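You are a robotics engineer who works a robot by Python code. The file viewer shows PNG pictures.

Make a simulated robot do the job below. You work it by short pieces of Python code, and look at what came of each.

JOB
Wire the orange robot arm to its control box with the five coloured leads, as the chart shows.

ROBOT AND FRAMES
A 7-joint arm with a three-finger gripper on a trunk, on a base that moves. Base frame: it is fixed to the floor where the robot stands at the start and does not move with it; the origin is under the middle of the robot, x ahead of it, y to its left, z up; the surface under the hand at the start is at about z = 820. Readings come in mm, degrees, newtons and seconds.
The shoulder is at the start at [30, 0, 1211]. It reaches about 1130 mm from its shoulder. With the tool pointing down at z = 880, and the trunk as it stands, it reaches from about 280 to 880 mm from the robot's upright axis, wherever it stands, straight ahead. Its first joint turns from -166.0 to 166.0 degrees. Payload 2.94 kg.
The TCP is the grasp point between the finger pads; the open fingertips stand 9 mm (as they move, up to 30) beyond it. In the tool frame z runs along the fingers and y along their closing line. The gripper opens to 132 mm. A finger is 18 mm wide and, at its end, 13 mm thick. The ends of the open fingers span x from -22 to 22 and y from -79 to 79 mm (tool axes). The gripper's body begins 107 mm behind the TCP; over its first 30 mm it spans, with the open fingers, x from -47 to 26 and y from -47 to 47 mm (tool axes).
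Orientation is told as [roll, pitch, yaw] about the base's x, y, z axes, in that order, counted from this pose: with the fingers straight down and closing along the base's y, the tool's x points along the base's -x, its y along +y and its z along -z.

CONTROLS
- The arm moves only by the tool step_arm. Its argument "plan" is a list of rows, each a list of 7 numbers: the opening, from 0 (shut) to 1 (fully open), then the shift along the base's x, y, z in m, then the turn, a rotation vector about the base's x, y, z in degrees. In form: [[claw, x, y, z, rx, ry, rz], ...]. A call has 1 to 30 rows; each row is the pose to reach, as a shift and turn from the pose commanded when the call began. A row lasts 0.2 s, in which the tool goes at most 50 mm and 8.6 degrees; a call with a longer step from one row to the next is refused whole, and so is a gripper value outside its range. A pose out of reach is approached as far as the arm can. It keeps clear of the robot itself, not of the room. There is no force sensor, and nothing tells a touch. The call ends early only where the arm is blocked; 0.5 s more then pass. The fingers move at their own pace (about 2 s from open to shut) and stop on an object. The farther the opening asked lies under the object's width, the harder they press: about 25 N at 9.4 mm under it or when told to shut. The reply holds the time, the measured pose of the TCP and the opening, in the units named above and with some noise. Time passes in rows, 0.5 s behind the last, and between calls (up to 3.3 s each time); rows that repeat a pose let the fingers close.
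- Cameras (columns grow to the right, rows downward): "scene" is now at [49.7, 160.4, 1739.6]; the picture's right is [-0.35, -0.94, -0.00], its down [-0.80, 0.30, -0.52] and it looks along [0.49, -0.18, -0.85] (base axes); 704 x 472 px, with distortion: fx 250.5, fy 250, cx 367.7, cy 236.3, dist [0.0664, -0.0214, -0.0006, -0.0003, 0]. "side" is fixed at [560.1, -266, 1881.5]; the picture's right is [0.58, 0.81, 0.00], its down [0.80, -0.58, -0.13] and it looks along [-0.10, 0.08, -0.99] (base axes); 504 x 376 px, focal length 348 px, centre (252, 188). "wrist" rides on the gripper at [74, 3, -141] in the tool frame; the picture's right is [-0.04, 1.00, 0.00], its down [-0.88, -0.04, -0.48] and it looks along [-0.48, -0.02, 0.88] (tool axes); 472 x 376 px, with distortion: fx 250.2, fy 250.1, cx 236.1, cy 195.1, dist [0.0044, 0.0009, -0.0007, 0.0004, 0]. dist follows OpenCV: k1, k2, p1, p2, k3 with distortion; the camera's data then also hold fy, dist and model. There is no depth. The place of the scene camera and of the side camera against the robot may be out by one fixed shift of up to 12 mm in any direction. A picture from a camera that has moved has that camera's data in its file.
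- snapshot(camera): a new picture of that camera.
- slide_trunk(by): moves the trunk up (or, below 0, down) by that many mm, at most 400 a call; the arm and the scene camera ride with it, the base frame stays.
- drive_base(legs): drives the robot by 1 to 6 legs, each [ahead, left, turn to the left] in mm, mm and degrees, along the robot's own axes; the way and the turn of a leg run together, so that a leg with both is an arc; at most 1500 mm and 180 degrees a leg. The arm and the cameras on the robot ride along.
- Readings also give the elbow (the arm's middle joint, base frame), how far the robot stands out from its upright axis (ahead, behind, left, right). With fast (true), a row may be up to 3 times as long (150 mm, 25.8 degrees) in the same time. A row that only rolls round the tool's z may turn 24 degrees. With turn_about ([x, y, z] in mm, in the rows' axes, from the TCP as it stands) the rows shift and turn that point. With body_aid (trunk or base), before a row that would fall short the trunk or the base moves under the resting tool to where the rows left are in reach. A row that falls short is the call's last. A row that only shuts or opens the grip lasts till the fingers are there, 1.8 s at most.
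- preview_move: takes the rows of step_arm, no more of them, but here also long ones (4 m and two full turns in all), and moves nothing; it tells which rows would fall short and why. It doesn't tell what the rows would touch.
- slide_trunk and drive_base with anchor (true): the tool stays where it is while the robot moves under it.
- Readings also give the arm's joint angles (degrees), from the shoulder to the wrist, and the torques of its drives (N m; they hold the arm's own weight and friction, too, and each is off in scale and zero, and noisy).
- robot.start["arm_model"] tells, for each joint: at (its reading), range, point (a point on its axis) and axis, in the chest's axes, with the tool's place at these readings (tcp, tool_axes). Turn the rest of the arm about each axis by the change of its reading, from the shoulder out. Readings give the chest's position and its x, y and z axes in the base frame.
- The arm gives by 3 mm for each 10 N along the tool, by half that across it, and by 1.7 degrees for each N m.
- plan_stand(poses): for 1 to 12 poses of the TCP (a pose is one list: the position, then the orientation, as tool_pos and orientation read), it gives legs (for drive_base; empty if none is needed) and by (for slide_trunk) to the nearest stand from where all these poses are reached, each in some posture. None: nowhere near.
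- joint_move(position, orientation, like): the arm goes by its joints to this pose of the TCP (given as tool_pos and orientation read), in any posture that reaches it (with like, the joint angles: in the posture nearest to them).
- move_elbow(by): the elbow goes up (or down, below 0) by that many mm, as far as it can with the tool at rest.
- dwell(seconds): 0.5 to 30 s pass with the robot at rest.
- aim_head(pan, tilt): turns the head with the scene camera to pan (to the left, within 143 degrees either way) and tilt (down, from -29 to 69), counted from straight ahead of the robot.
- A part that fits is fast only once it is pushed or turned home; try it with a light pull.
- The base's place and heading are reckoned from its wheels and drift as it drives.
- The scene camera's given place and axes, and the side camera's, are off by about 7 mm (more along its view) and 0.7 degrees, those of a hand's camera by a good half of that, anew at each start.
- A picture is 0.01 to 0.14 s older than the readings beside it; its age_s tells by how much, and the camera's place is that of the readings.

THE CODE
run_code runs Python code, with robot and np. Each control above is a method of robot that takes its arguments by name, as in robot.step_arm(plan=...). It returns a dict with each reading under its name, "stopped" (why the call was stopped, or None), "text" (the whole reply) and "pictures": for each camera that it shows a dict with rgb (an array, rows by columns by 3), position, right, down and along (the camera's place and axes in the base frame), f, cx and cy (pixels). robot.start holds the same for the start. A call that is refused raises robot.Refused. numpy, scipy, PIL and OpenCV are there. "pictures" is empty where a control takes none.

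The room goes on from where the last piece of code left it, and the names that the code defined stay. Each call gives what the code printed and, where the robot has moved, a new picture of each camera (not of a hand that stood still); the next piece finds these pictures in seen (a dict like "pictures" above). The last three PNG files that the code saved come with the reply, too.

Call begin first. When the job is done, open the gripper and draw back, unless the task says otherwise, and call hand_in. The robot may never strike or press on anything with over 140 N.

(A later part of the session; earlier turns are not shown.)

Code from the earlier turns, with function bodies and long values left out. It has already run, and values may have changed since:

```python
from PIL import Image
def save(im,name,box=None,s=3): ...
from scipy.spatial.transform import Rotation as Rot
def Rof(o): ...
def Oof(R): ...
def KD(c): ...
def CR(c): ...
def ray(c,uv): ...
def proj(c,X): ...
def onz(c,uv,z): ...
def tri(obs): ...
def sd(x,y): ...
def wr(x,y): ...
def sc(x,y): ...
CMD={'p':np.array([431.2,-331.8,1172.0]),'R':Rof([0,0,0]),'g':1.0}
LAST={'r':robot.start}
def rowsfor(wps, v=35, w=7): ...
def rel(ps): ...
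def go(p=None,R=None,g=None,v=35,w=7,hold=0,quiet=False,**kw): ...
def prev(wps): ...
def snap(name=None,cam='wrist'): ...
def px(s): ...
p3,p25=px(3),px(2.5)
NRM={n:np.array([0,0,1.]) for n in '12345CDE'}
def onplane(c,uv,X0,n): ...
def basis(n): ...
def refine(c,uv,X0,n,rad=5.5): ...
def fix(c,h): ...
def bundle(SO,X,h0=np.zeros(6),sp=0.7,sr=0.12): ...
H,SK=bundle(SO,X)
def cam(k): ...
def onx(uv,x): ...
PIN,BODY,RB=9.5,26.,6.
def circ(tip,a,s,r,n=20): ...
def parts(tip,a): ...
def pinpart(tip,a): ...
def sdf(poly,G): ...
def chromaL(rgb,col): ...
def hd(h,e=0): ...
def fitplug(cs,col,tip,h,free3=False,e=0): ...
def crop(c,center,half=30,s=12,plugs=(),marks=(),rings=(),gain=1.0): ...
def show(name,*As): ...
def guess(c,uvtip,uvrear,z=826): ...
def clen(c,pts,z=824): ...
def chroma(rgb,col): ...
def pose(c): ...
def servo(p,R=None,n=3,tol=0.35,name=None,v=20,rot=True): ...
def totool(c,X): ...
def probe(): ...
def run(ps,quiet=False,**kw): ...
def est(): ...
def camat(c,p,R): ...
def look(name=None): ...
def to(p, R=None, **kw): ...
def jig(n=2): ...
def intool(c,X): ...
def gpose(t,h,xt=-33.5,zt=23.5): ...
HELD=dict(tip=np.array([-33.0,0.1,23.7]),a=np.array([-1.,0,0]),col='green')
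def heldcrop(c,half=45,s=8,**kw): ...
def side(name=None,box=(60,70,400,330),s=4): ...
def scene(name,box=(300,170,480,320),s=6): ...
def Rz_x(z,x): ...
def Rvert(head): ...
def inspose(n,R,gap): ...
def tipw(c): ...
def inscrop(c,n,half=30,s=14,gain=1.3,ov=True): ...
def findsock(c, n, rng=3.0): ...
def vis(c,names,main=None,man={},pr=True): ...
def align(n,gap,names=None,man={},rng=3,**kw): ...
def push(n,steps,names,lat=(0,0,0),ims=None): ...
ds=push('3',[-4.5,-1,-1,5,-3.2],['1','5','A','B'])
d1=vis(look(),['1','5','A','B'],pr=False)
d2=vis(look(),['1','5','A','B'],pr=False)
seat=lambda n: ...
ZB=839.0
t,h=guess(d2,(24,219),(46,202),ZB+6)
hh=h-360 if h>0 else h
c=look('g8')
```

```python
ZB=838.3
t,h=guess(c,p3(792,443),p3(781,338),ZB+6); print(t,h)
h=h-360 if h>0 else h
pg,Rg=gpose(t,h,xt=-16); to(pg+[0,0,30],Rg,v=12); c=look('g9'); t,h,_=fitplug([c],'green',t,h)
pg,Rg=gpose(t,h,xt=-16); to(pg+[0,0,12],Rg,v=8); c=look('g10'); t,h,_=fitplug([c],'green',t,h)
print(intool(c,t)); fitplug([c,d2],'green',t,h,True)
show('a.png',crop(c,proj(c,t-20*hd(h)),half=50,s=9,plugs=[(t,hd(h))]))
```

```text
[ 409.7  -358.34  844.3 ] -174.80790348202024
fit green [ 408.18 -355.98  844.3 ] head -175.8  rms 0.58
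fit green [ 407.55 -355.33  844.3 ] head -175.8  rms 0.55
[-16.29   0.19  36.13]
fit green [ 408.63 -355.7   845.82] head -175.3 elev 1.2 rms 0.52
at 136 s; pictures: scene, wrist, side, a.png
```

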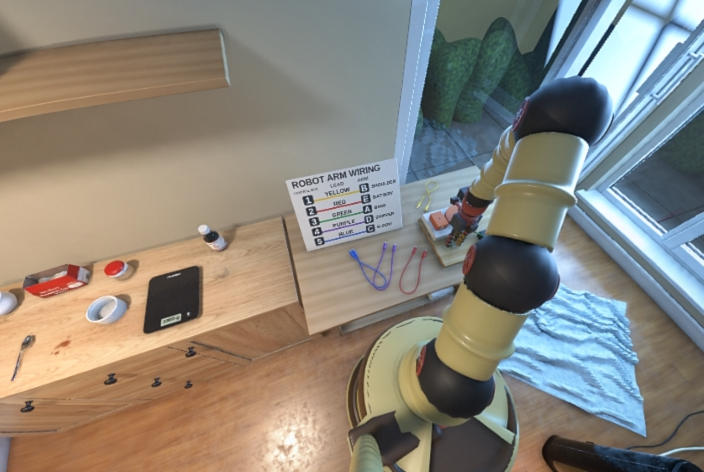

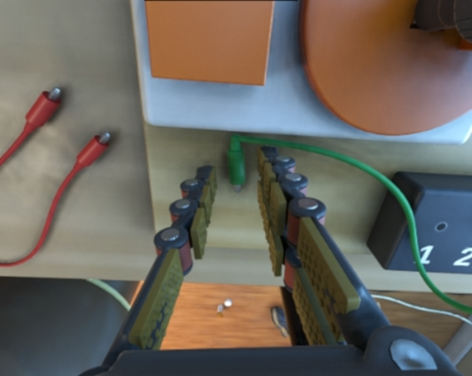

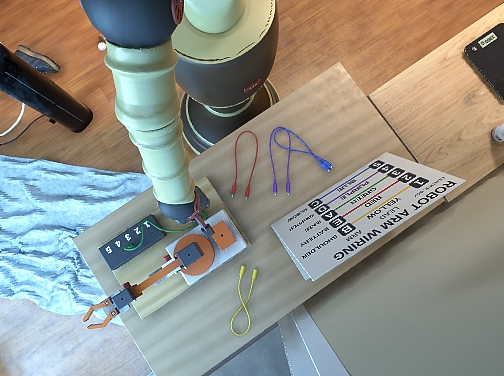

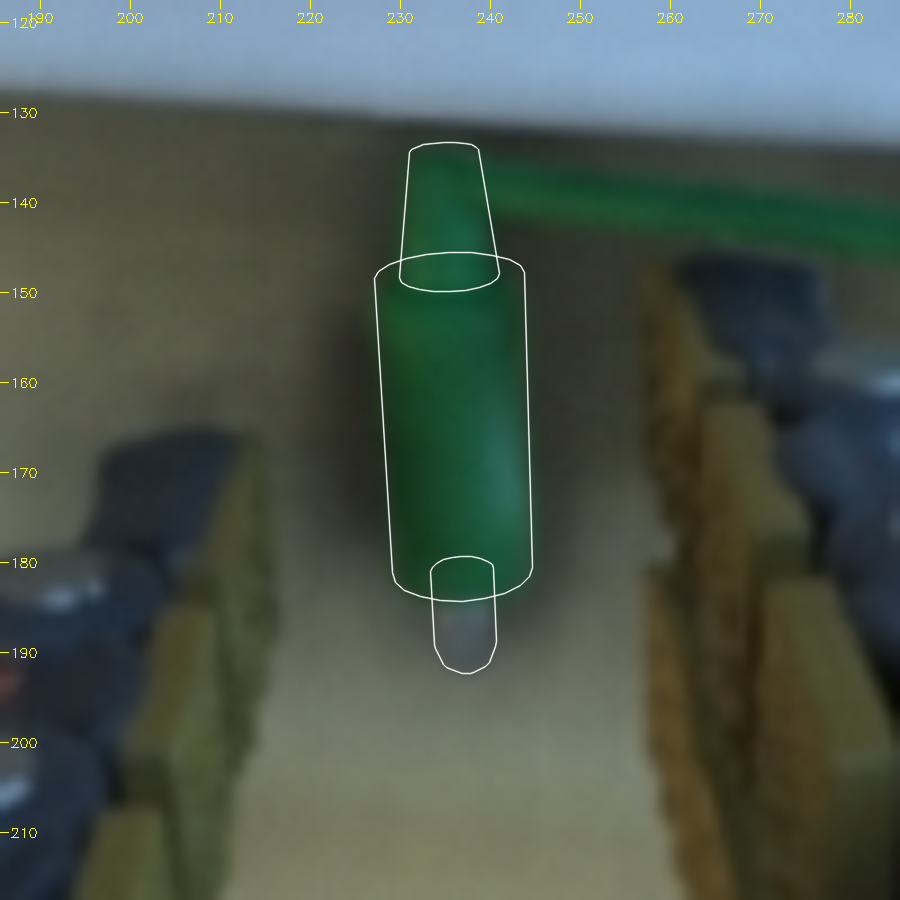

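```python
go(CMD['p']+[-10,10,45],v=15,quiet=True)
Rg=Rof([0,0,h+180]); go(R=Rof([0,0,-90]),w=8,quiet=True); go(R=Rg,w=8,quiet=True); look()
pg=t-Rg@np.array([20,0,23.5]); to(pg+[0,0,15],Rg,v=10); c=look(); t,h,_=fitplug([c],'green',t,h); print(intool(c,t))
pg=t-Rg@np.array([20,0,24]); to(pg,Rg,v=5); c=look(); print(intool(c,t))
go(g=0.0,hold=2); c1=look()
go(CMD['p']+[-15,0,12],v=6,quiet=True); go([395,-345,CMD['p'][2]],[0,0,-100],v=10,w=6); c2=look()
save(c1,'a.png',None,2);save(c2,'b.png',None,2)
```

```text
fit green [ 410.03 -354.13  844.3 ] head -178.1  rms 0.44
[14.87  0.11 38.26]
[20.32  0.24 24.56]
t 148.1 pos [429.6, -352.2, 868.5] ori [0.0, 0.1, 4.2] gap 10.9 err [-2.65  2.51  1.91] [-0.01  0.1   0.01] J [41.5, 34.4, 19.6, 103.2, -0.1, 22.8, -45.7]
t 153.4 pos [393.7, -342.6, 881.6] ori [-0.2, 0.2, -100.2] gap 10.9 err [-1.3   2.4   3.01] [ 0.23  0.16 -0.2 ] J [43.5, 29.3, 22.5, 107.3, 0.1, 21.0, 56.5]
at 153 s; pictures: scene, wrist, side, a.png, b.png
```

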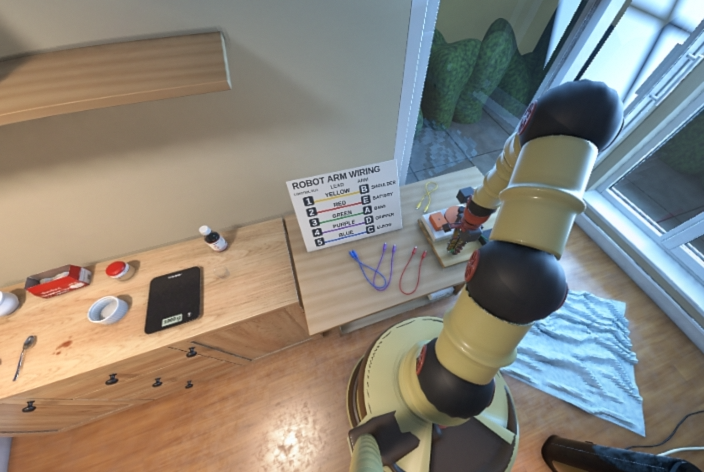

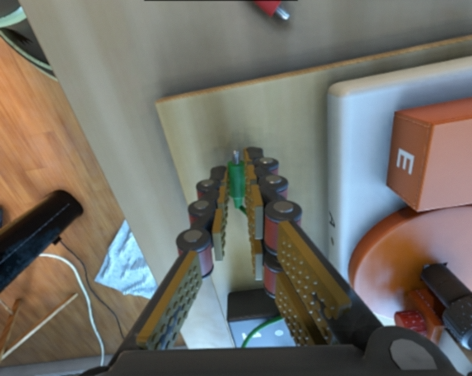

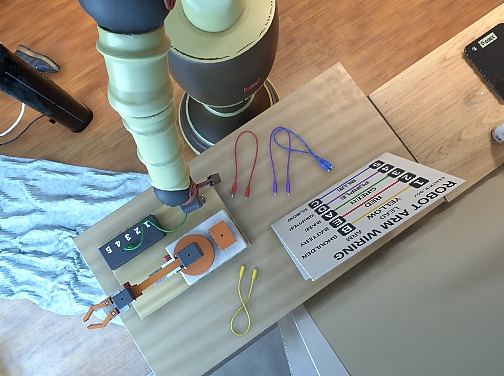

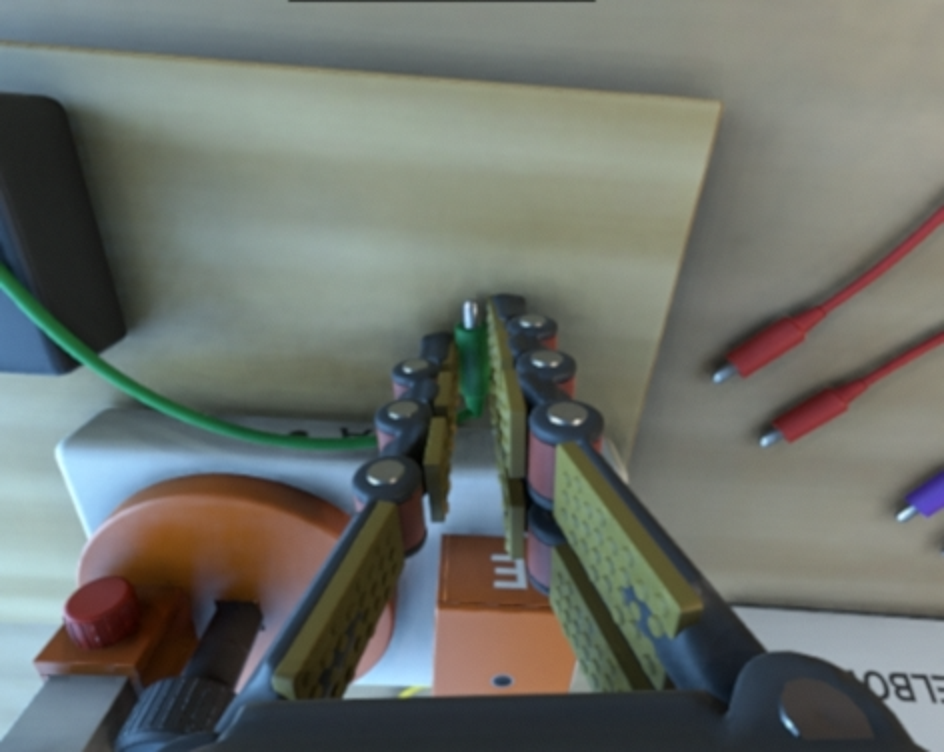

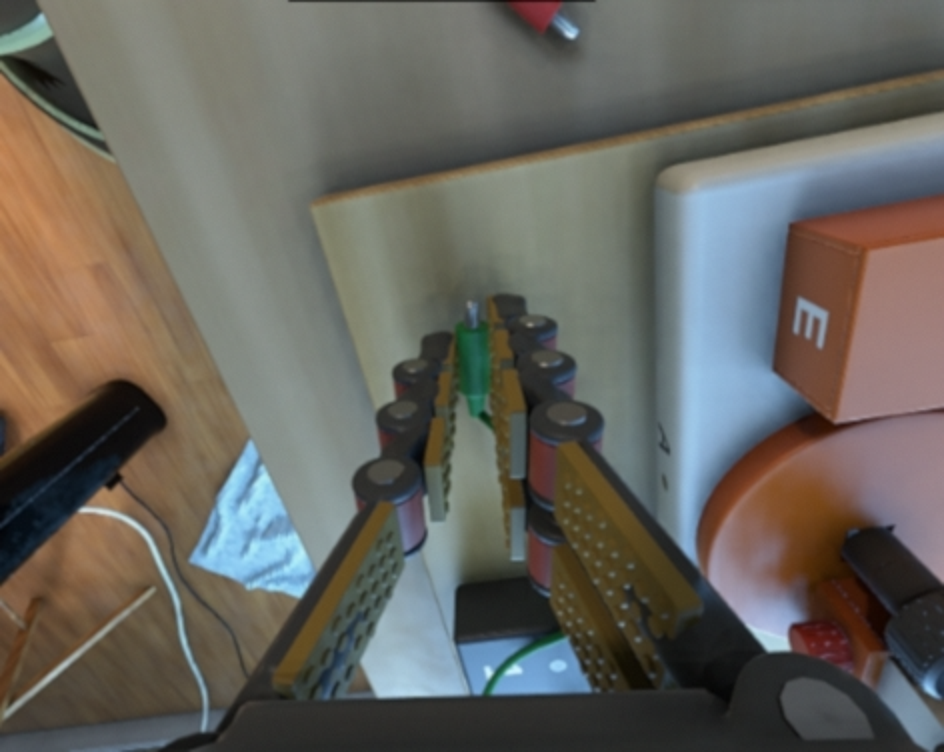

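```python
c=look(); to([c['P'][0],c['P'][1],ZB+6+24.6],v=4); go(g=0.23,hold=2,quiet=True); c=look()
t=c['P']+c['Rt']@np.array([20,0,24.5]); t[2]=ZB+6; t,h,_=fitplug([c],'green',t,80)
go(CMD['p']+[0,0,55],v=12,quiet=True); ca=look()
go(R=Rof([0,0,0]),w=8,quiet=True); pg,Rg=gpose(t,h); go(R=Rg,w=8,quiet=True); look(); to(pg+[0,0,30],Rg,v=10); c=look()
t,h,_=fitplug([c],'green',t,h); fitplug([ca,c],'green',t,h,True)
show('a.png',crop(c,proj(c,t-20*hd(h)),half=60,s=8,plugs=[(t,hd(h))]))
```

```text
fit green [ 393.64 -324.35  844.3 ] head 94.2  rms 0.27
fit green [ 395.94 -322.26  844.3 ] head 98.8  rms 0.79
fit green [ 395.15 -330.06  879.44] head 99.5 elev 7.0 rms 0.76
at 165 s; pictures: scene, wrist, side, a.png
```

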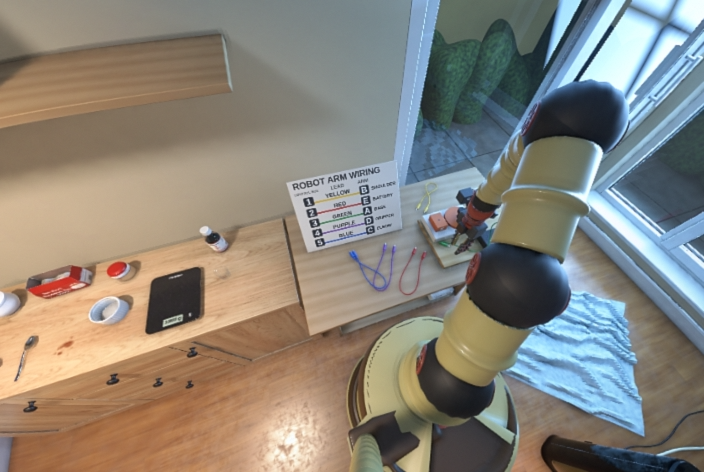

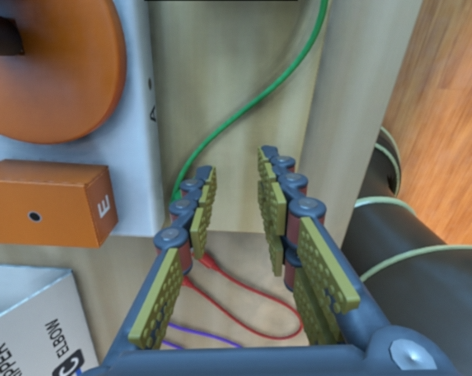

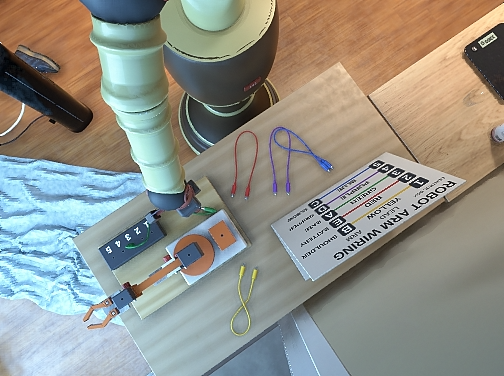

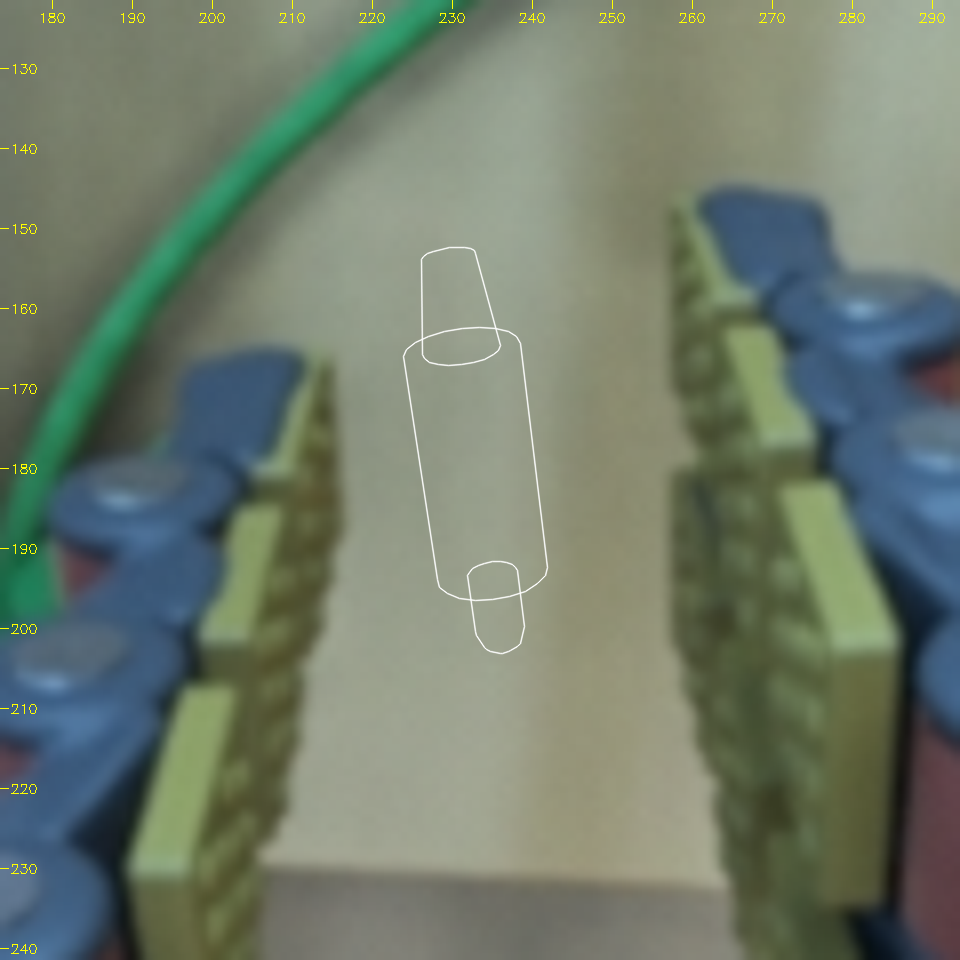

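```python
go(CMD['p']+[0,0,35],v=15,quiet=True); go(CMD['p']+[40,0,0],v=15,hold=2); c=look('g11')
save(c,'a.png',None,3); side('b.png',(90,160,260,300),7)
```

```text
t 170.6 pos [438.6, -358.4, 933.6] ori [0.1, 0.2, 94.2] gap 30.0 err [-0.9   1.63  3.32] [-0.21  0.09 -0.04] J [41.3, 27.0, 21.8, 101.4, -0.1, 29.6, -135.5]
at 171 s; pictures: scene, wrist, side, a.png, b.png
```

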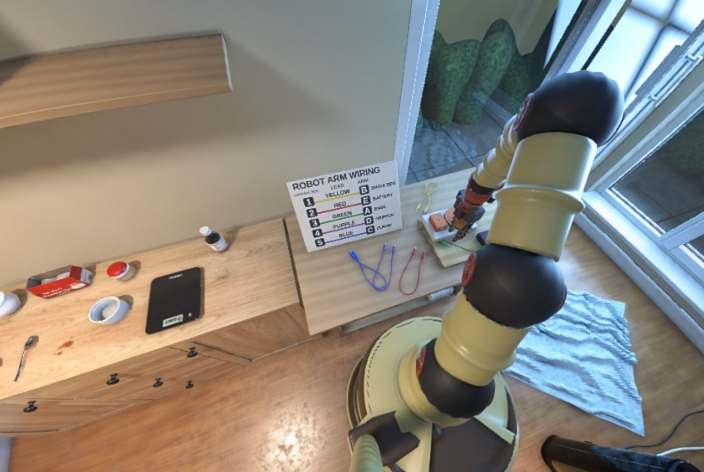

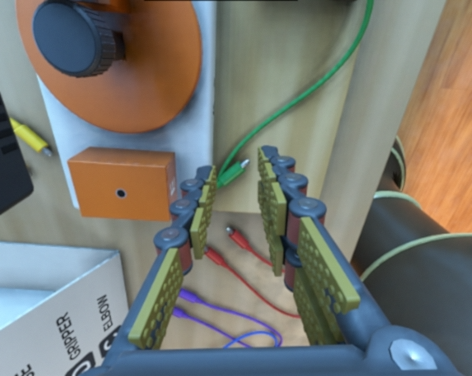

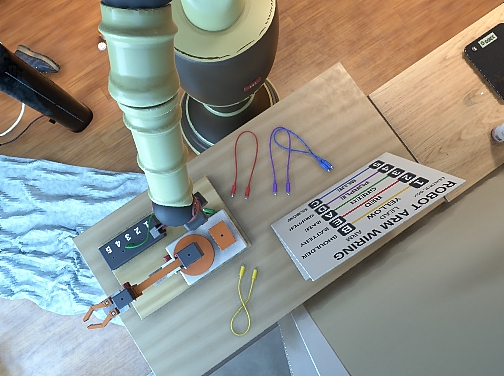

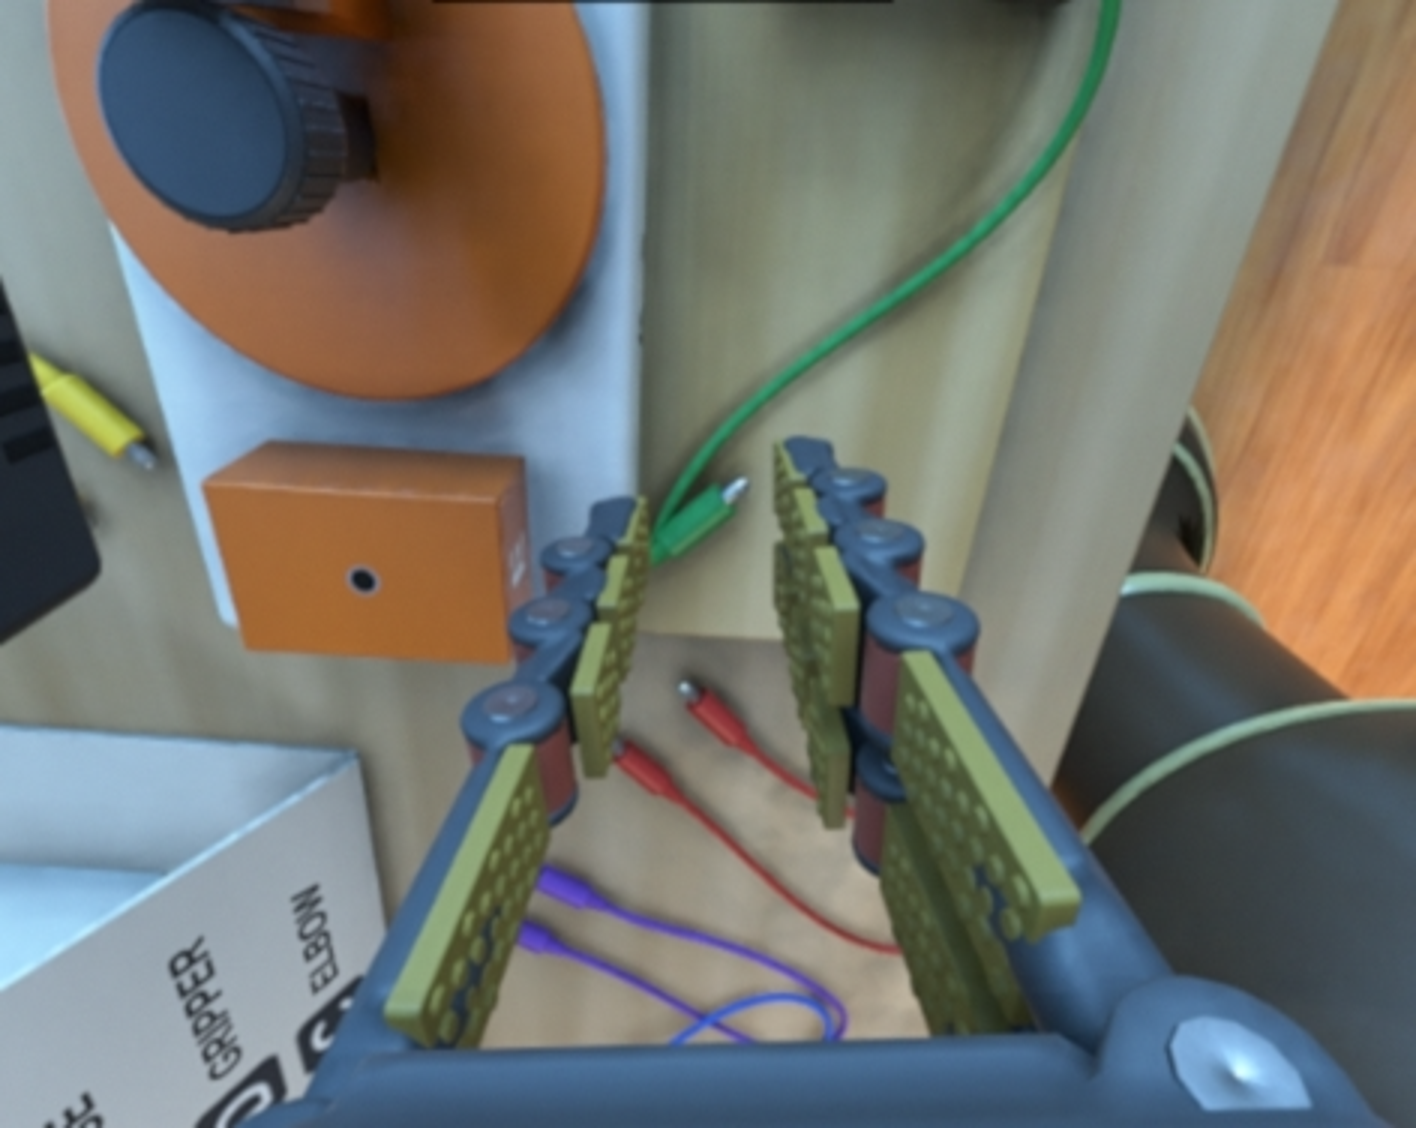

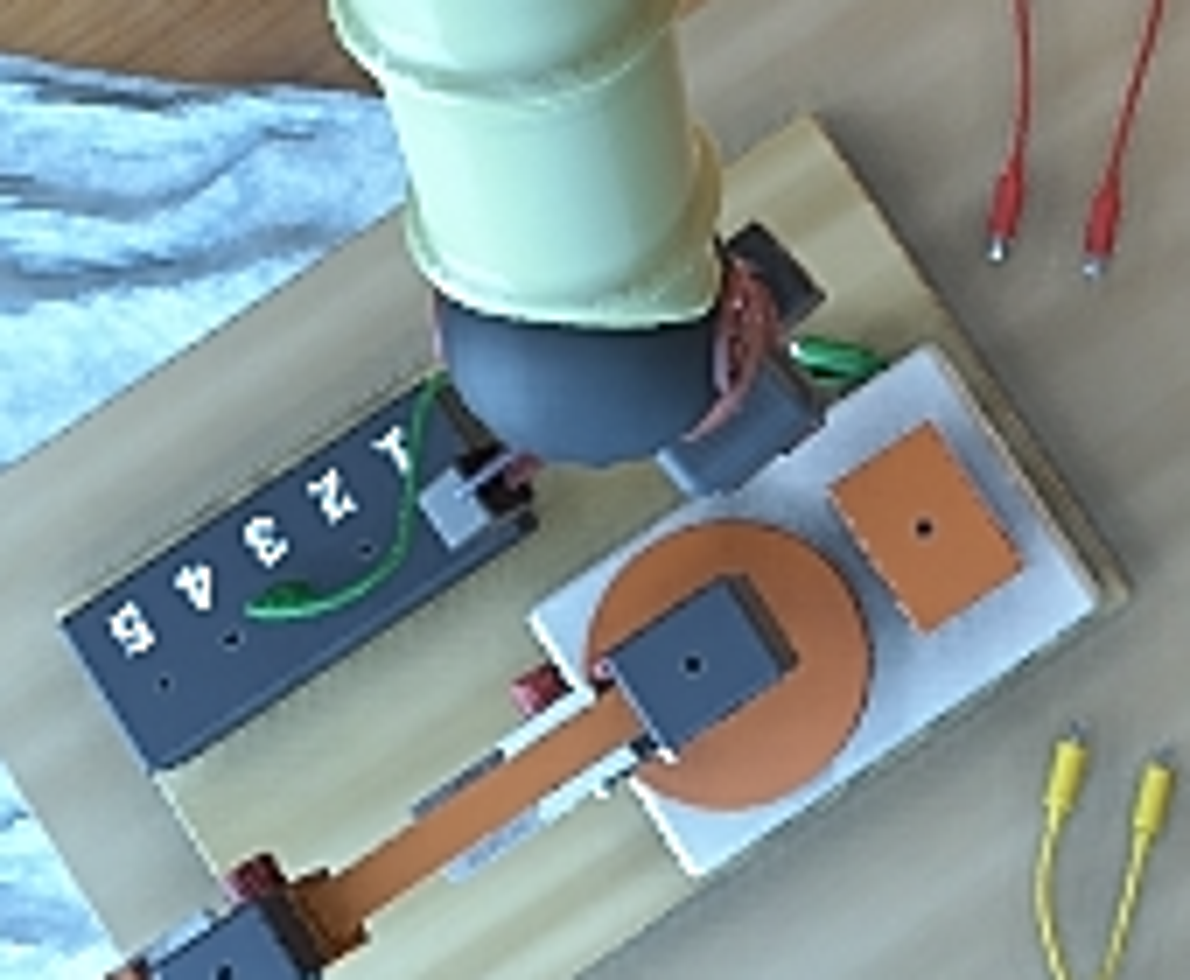

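```python
t,h=guess(c,p3(746,481),p3(668,548),ZB+6); print(t,h)
Rg=Rof([0,0,h+180]); pg=t-Rg@np.array([12,0,23.5])
go(R=Rg,w=8,quiet=True); look(); to(pg+[0,0,45],Rg,v=10); c=look('g12'); t,h,_=fitplug([c],'green',t,h)
show('a.png',crop(c,proj(c,t-20*hd(h)),half=60,s=8,plugs=[(t,hd(h))]))
```

```text
[ 425.57 -349.26  844.3 ] -135.30525729735646
fit green [ 427.36 -349.63  844.3 ] head -137.0  rms 0.53
at 174 s; pictures: scene, wrist, side, a.png
```

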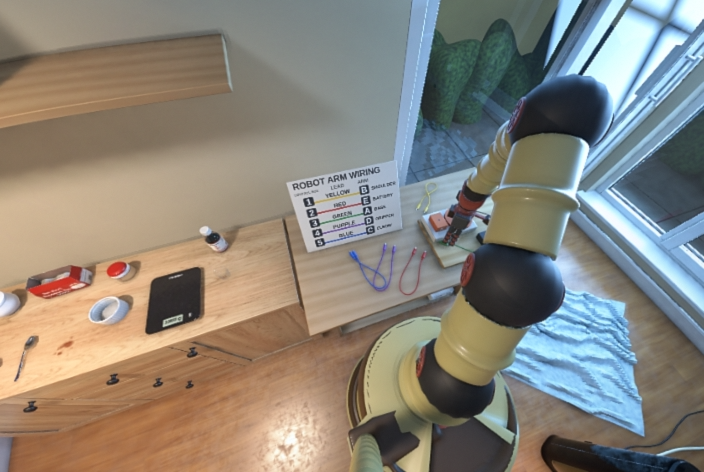

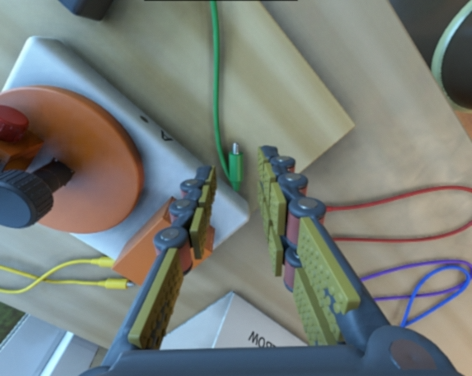

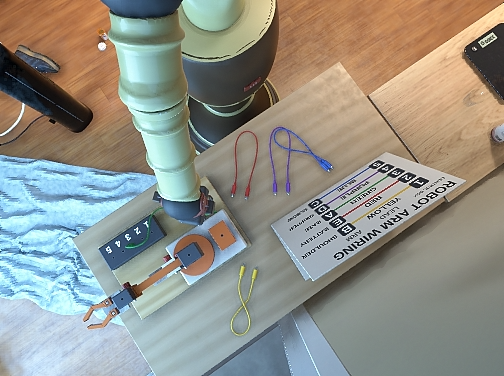

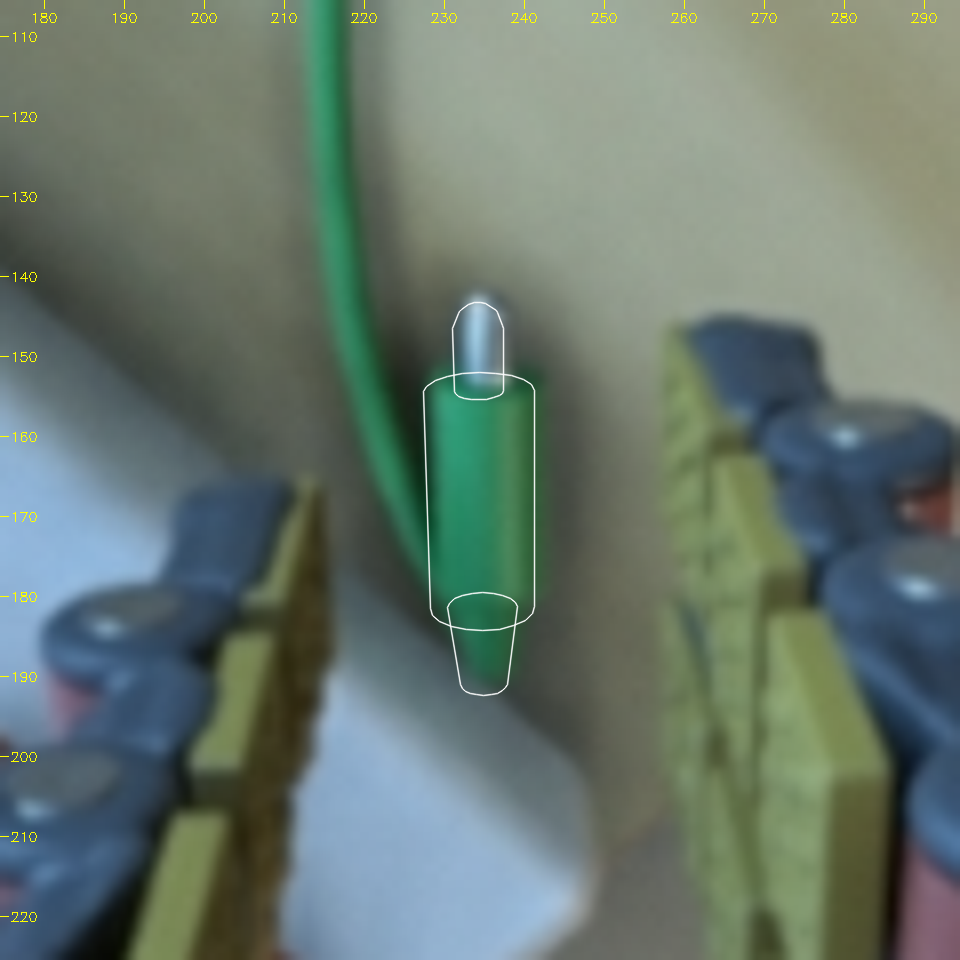

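```python
Rg=Rof([0,0,h+180]); J=t-45.5*hd(h)
pa=t-Rg@np.array([-13,-19,23.3]); to(pa+[0,0,15],Rg,v=10); look(); to(pa,Rg,v=5); ca=look()
off=CMD['p']-ca['P']
pb_=t-Rg@np.array([-13,-9.5,23.3]); pc_=t-Rg@np.array([0,-9.5,23.3])
go(pb_+off,v=4,quiet=True); go(pc_+off,v=4,quiet=True); cb=look()
ps=[]
for a in np.linspace(0,-52,14)[1:]:
    Q=Rot.from_euler('z',a,degrees=True).as_matrix(); ps.append((J+Q@(pc_-J)+off,Q@Rg,CMD['g']))
run(ps); cc=look()
show('a.png',*[crop(k,(236,180),half=80,s=3) for k in (ca,cb,cc)])
```

```text
t 181.3 pos [417.5, -302.7, 870.2] ori [-0.2, 0.2, -8.7] gap 30.7 err [-1.34  0.71  4.54] [-0.17  0.23  0.27] J [37.9, 28.0, 28.7, 104.3, -0.6, 18.9, -28.6]
at 181 s; pictures: scene, wrist, side, a.png
```

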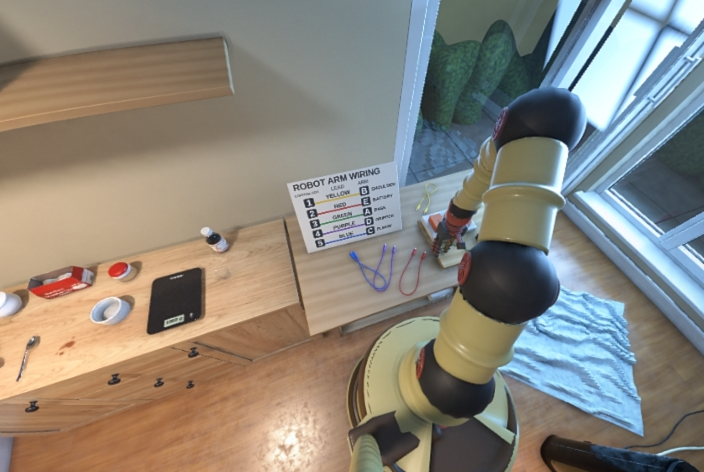

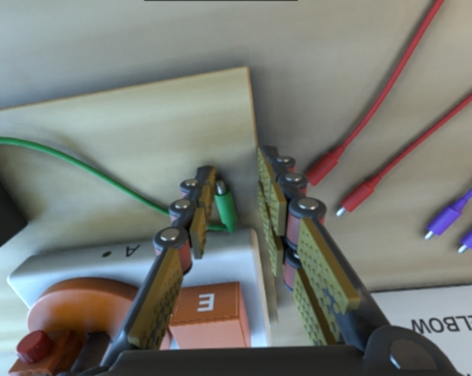

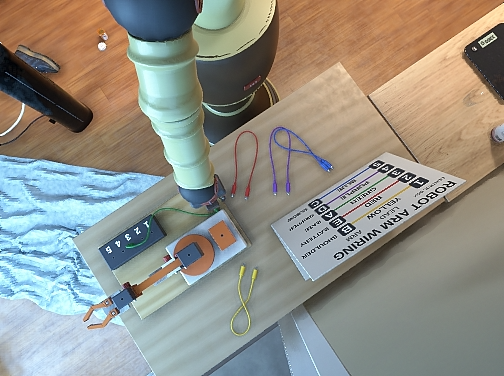

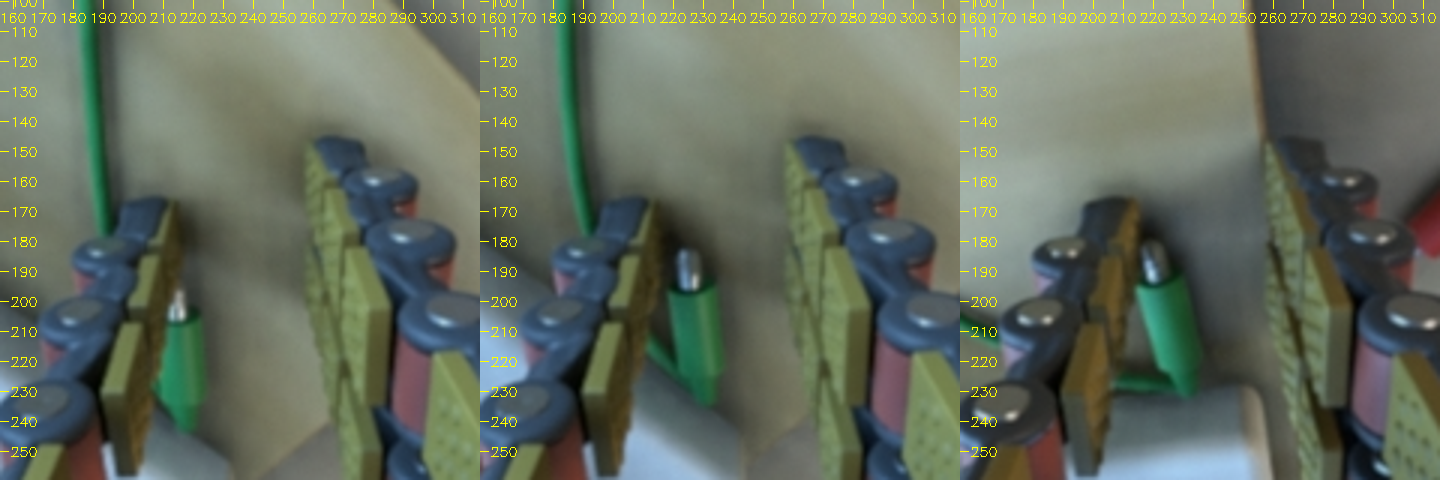

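```python
go(CMD['p']+[0,3,0],v=3,quiet=True); go(CMD['p']+[-5,0,45],v=10,hold=1,quiet=True); ca=look()
t,h=guess(cc,(219.5,181),(230,221),ZB+6); print(t,h); t,h,_=fitplug([ca],'green',t,h)
h=h-360 if h>0 else h
pg,Rg=gpose(t,h,xt=-16); go(R=Rof([0,0,-90]),w=8,quiet=True); go(R=Rg,w=8,quiet=True); look(); to(pg+[0,0,25],Rg,v=10); c=look(); t,h,_=fitplug([c],'green',t,h)
show('a.png',crop(c,proj(c,t-20*hd(h)),half=60,s=8,plugs=[(t,hd(h))])); print(intool(c,t),LAST['r']['trunk travel left (down, up)'])
```

```text
[ 417.16 -314.91  844.3 ] -179.46767560515121
fit green [ 419.96 -311.56  844.3 ] head -187.8  rms 0.46
fit green [ 404.7  -310.45  844.3 ] head -184.5  rms 0.52
[-30.69   0.89  48.67] [-296.0, 244.0]
at 190 s; pictures: scene, wrist, side, a.png
```

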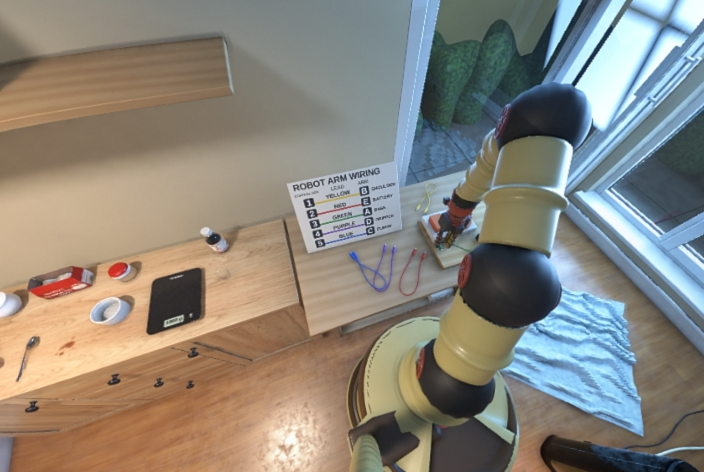

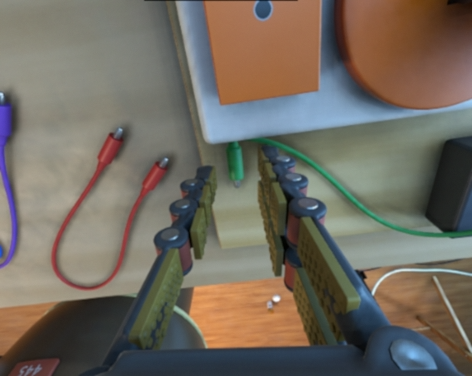

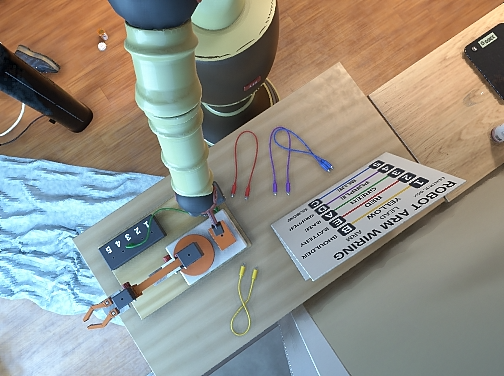

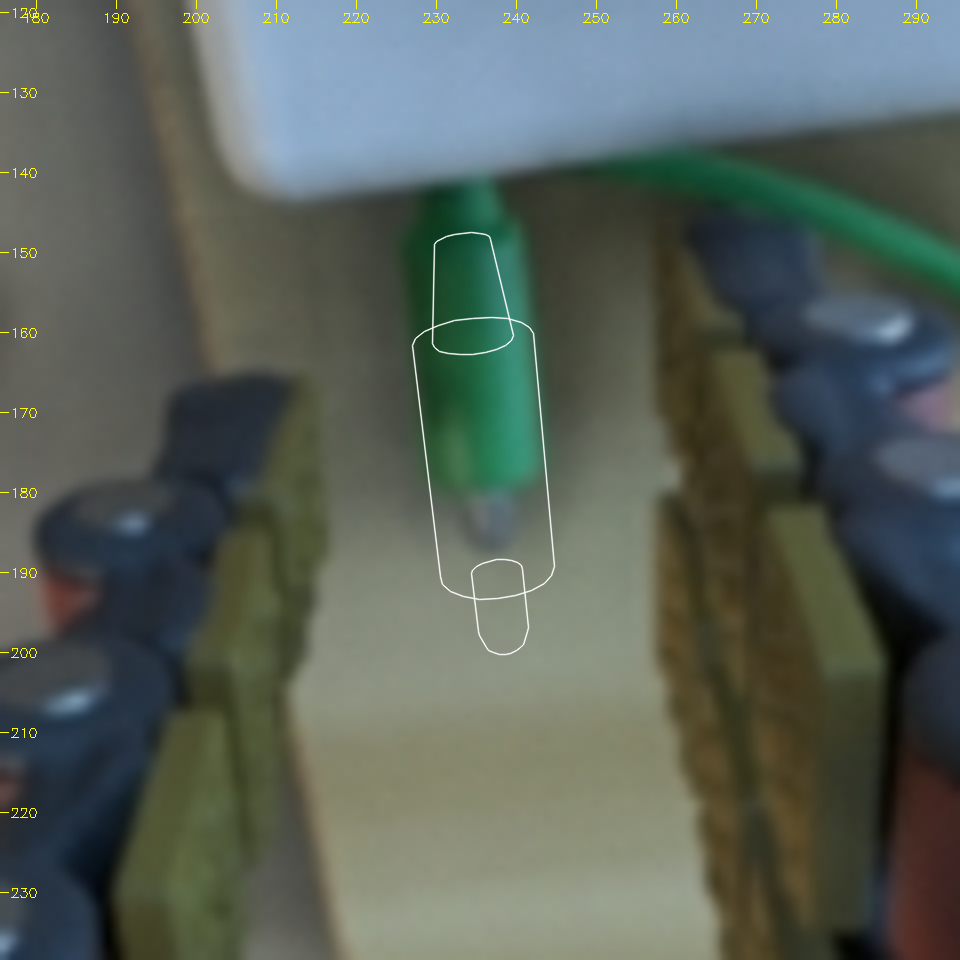

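```python
t,h=guess(c,(237,186.3),(233.5,146),ZB+6); print(t,h); h=h-360 if h>0 else h
pg,Rg=gpose(t,h,xt=-14); go(g=0.18,quiet=True); to(pg+[0,0,6],Rg,v=6); look(); to(pg,Rg,v=4); c=look(); print(intool(c,t))
go(g=0,hold=2); c1=look()
go(CMD['p']+[-15,-5,20],v=6,quiet=True); go([410,-400,1030],v=15,quiet=True); c2=look()
show('a.png',*[crop(k,(236,180),half=60,s=4) for k in (c,c1,c2)])
```

```text
[ 417.66 -311.25  844.3 ] 174.61736082803404
[-14.12   0.46  25.48]
t 194.9 pos [432.8, -311.4, 869.7] ori [0.1, 0.2, 174.4] gap 11.2 err [-1.32  1.77  3.08] [-0.12 -0.19 -0.22] J [37.9, 28.1, 30.1, 101.0, 0.3, 20.4, 147.5]
at 199 s; pictures: scene, wrist, side, a.png
```

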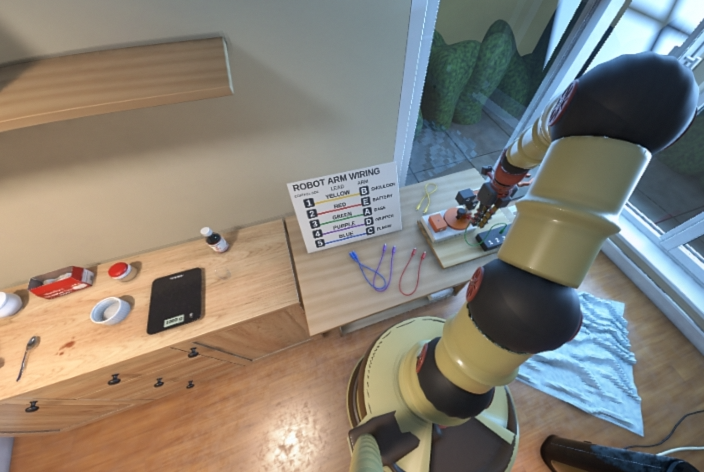

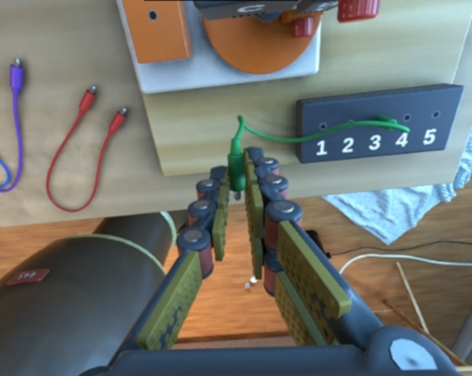

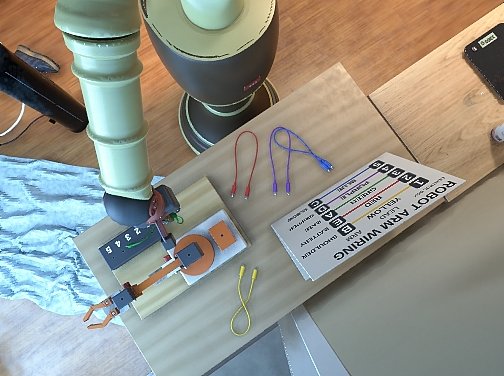

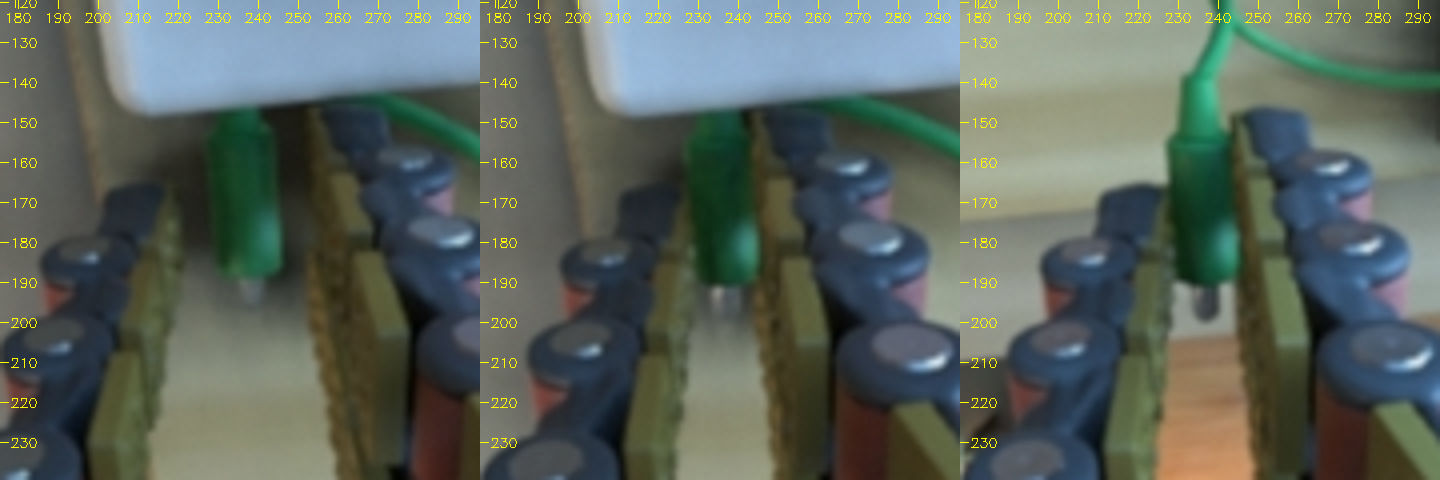

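```python
go(R=Rof([0,0,-90]),w=7,quiet=True); go([400,-390,1020],Rof([0,0,-2]),w=7,quiet=True); c1=look()
go([410,-385,900],v=12,hold=2); c2=look()
save(c1,'a.png',None,2);save(c2,'b.png',None,2); side('c.png',(90,160,260,300),6)
```

```text
t 208.1 pos [408.4, -381.8, 900.0] ori [0.0, 0.0, -1.9] gap 11.2 err [-1.6  3.2  0. ] [0.  0.  0.1] J [45.4, 26.5, 29.7, 96.9, 0.2, 26.5, -43.5]
at 208 s; pictures: scene, wrist, side, a.png, b.png, c.png
```

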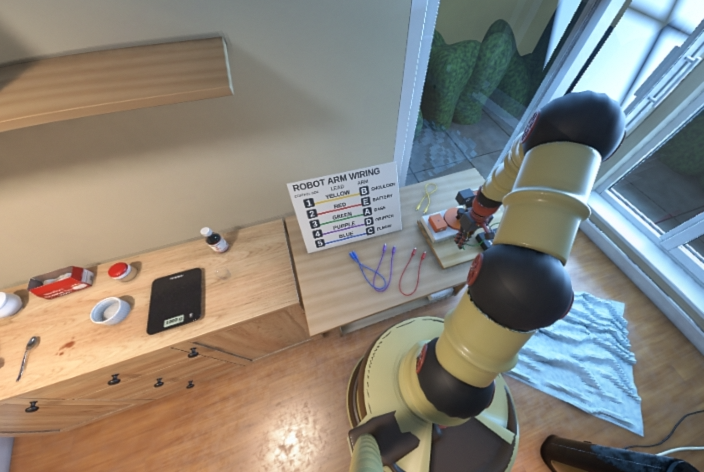

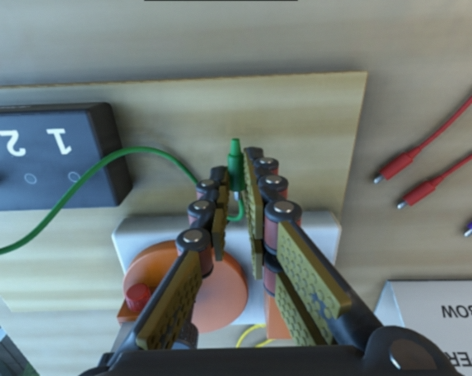

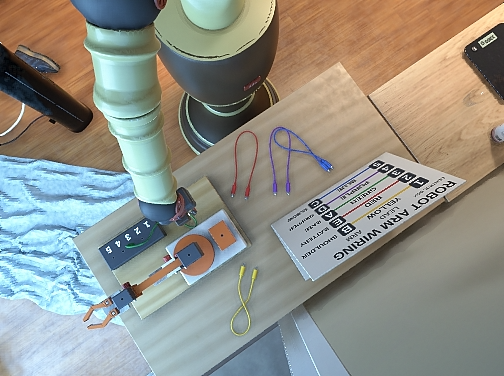

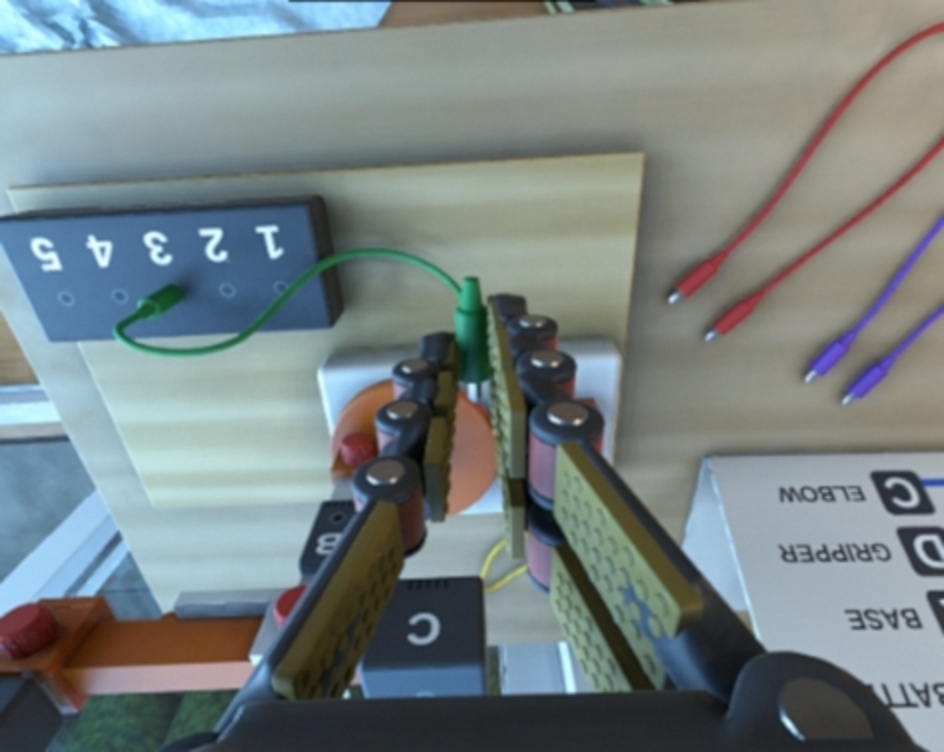

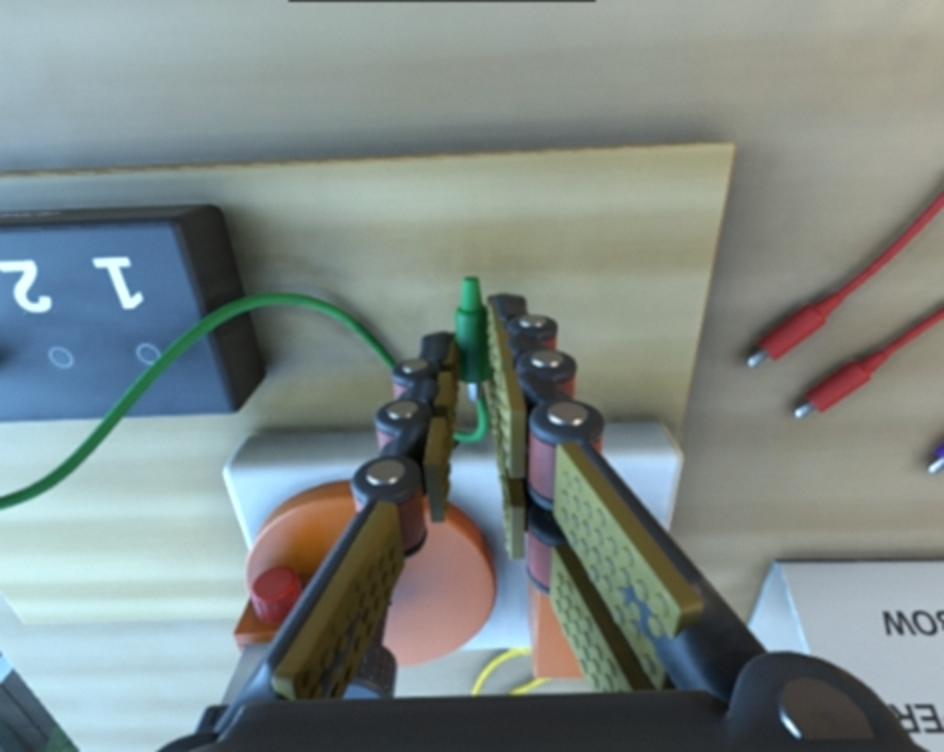

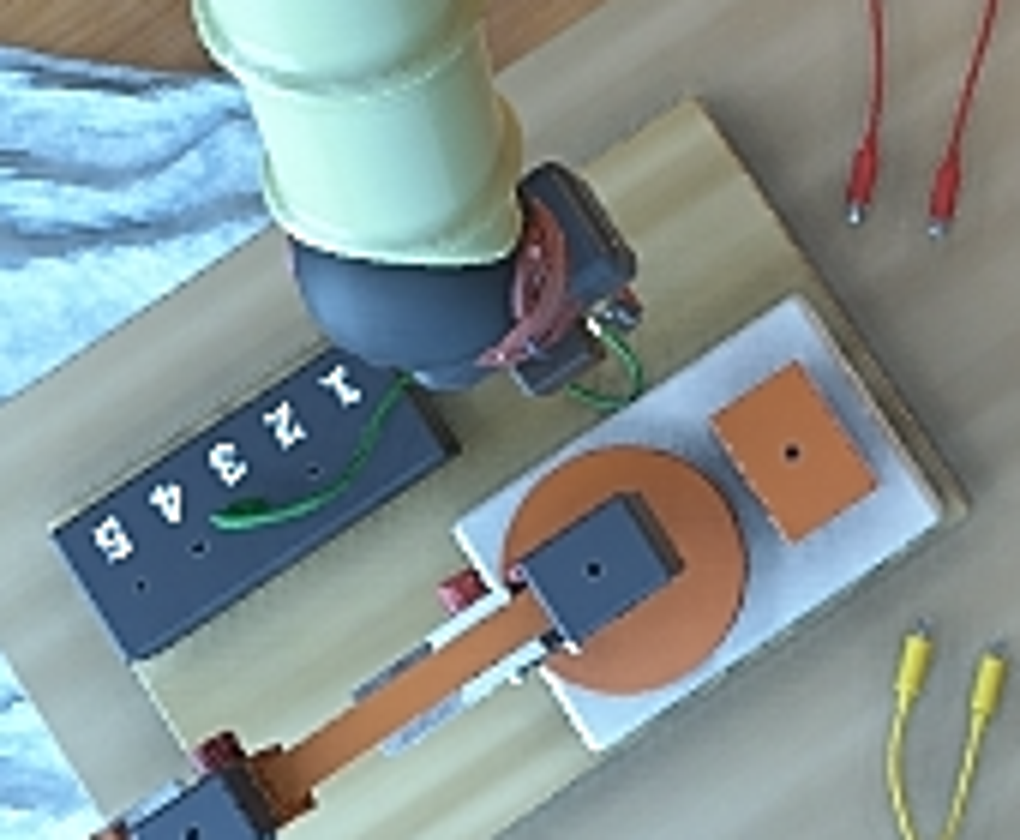

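```python
go([440,-262,920],v=10,hold=2); c1=look(); side('b.png',(90,160,260,300),5)
go([432,-330,900],v=8,hold=2); c2=look(); side('c.png',(90,160,260,300),5)
show('a.png',np.array(Image.fromarray(c1['rgb']).resize((708,564))),np.array(Image.fromarray(c2['rgb']).resize((708,564))))
```

```text
t 211.3 pos [438.4, -259.9, 923.3] ori [0.0, 0.0, -1.9] gap 11.2 err [-1.6  2.1  3.3] [0.  0.  0.1] J [32.6, 18.8, 31.8, 105.0, 0.2, 24.0, -30.8]
t 213.6 pos [432.7, -327.6, 902.4] ori [0.0, 0.0, -1.9] gap 11.2 err [0.7 2.4 2.4] [0.  0.  0.1] J [39.3, 24.2, 31.3, 99.2, 0.2, 24.9, -37.5]
at 214 s; pictures: scene, wrist, side, b.png, c.png, a.png
```

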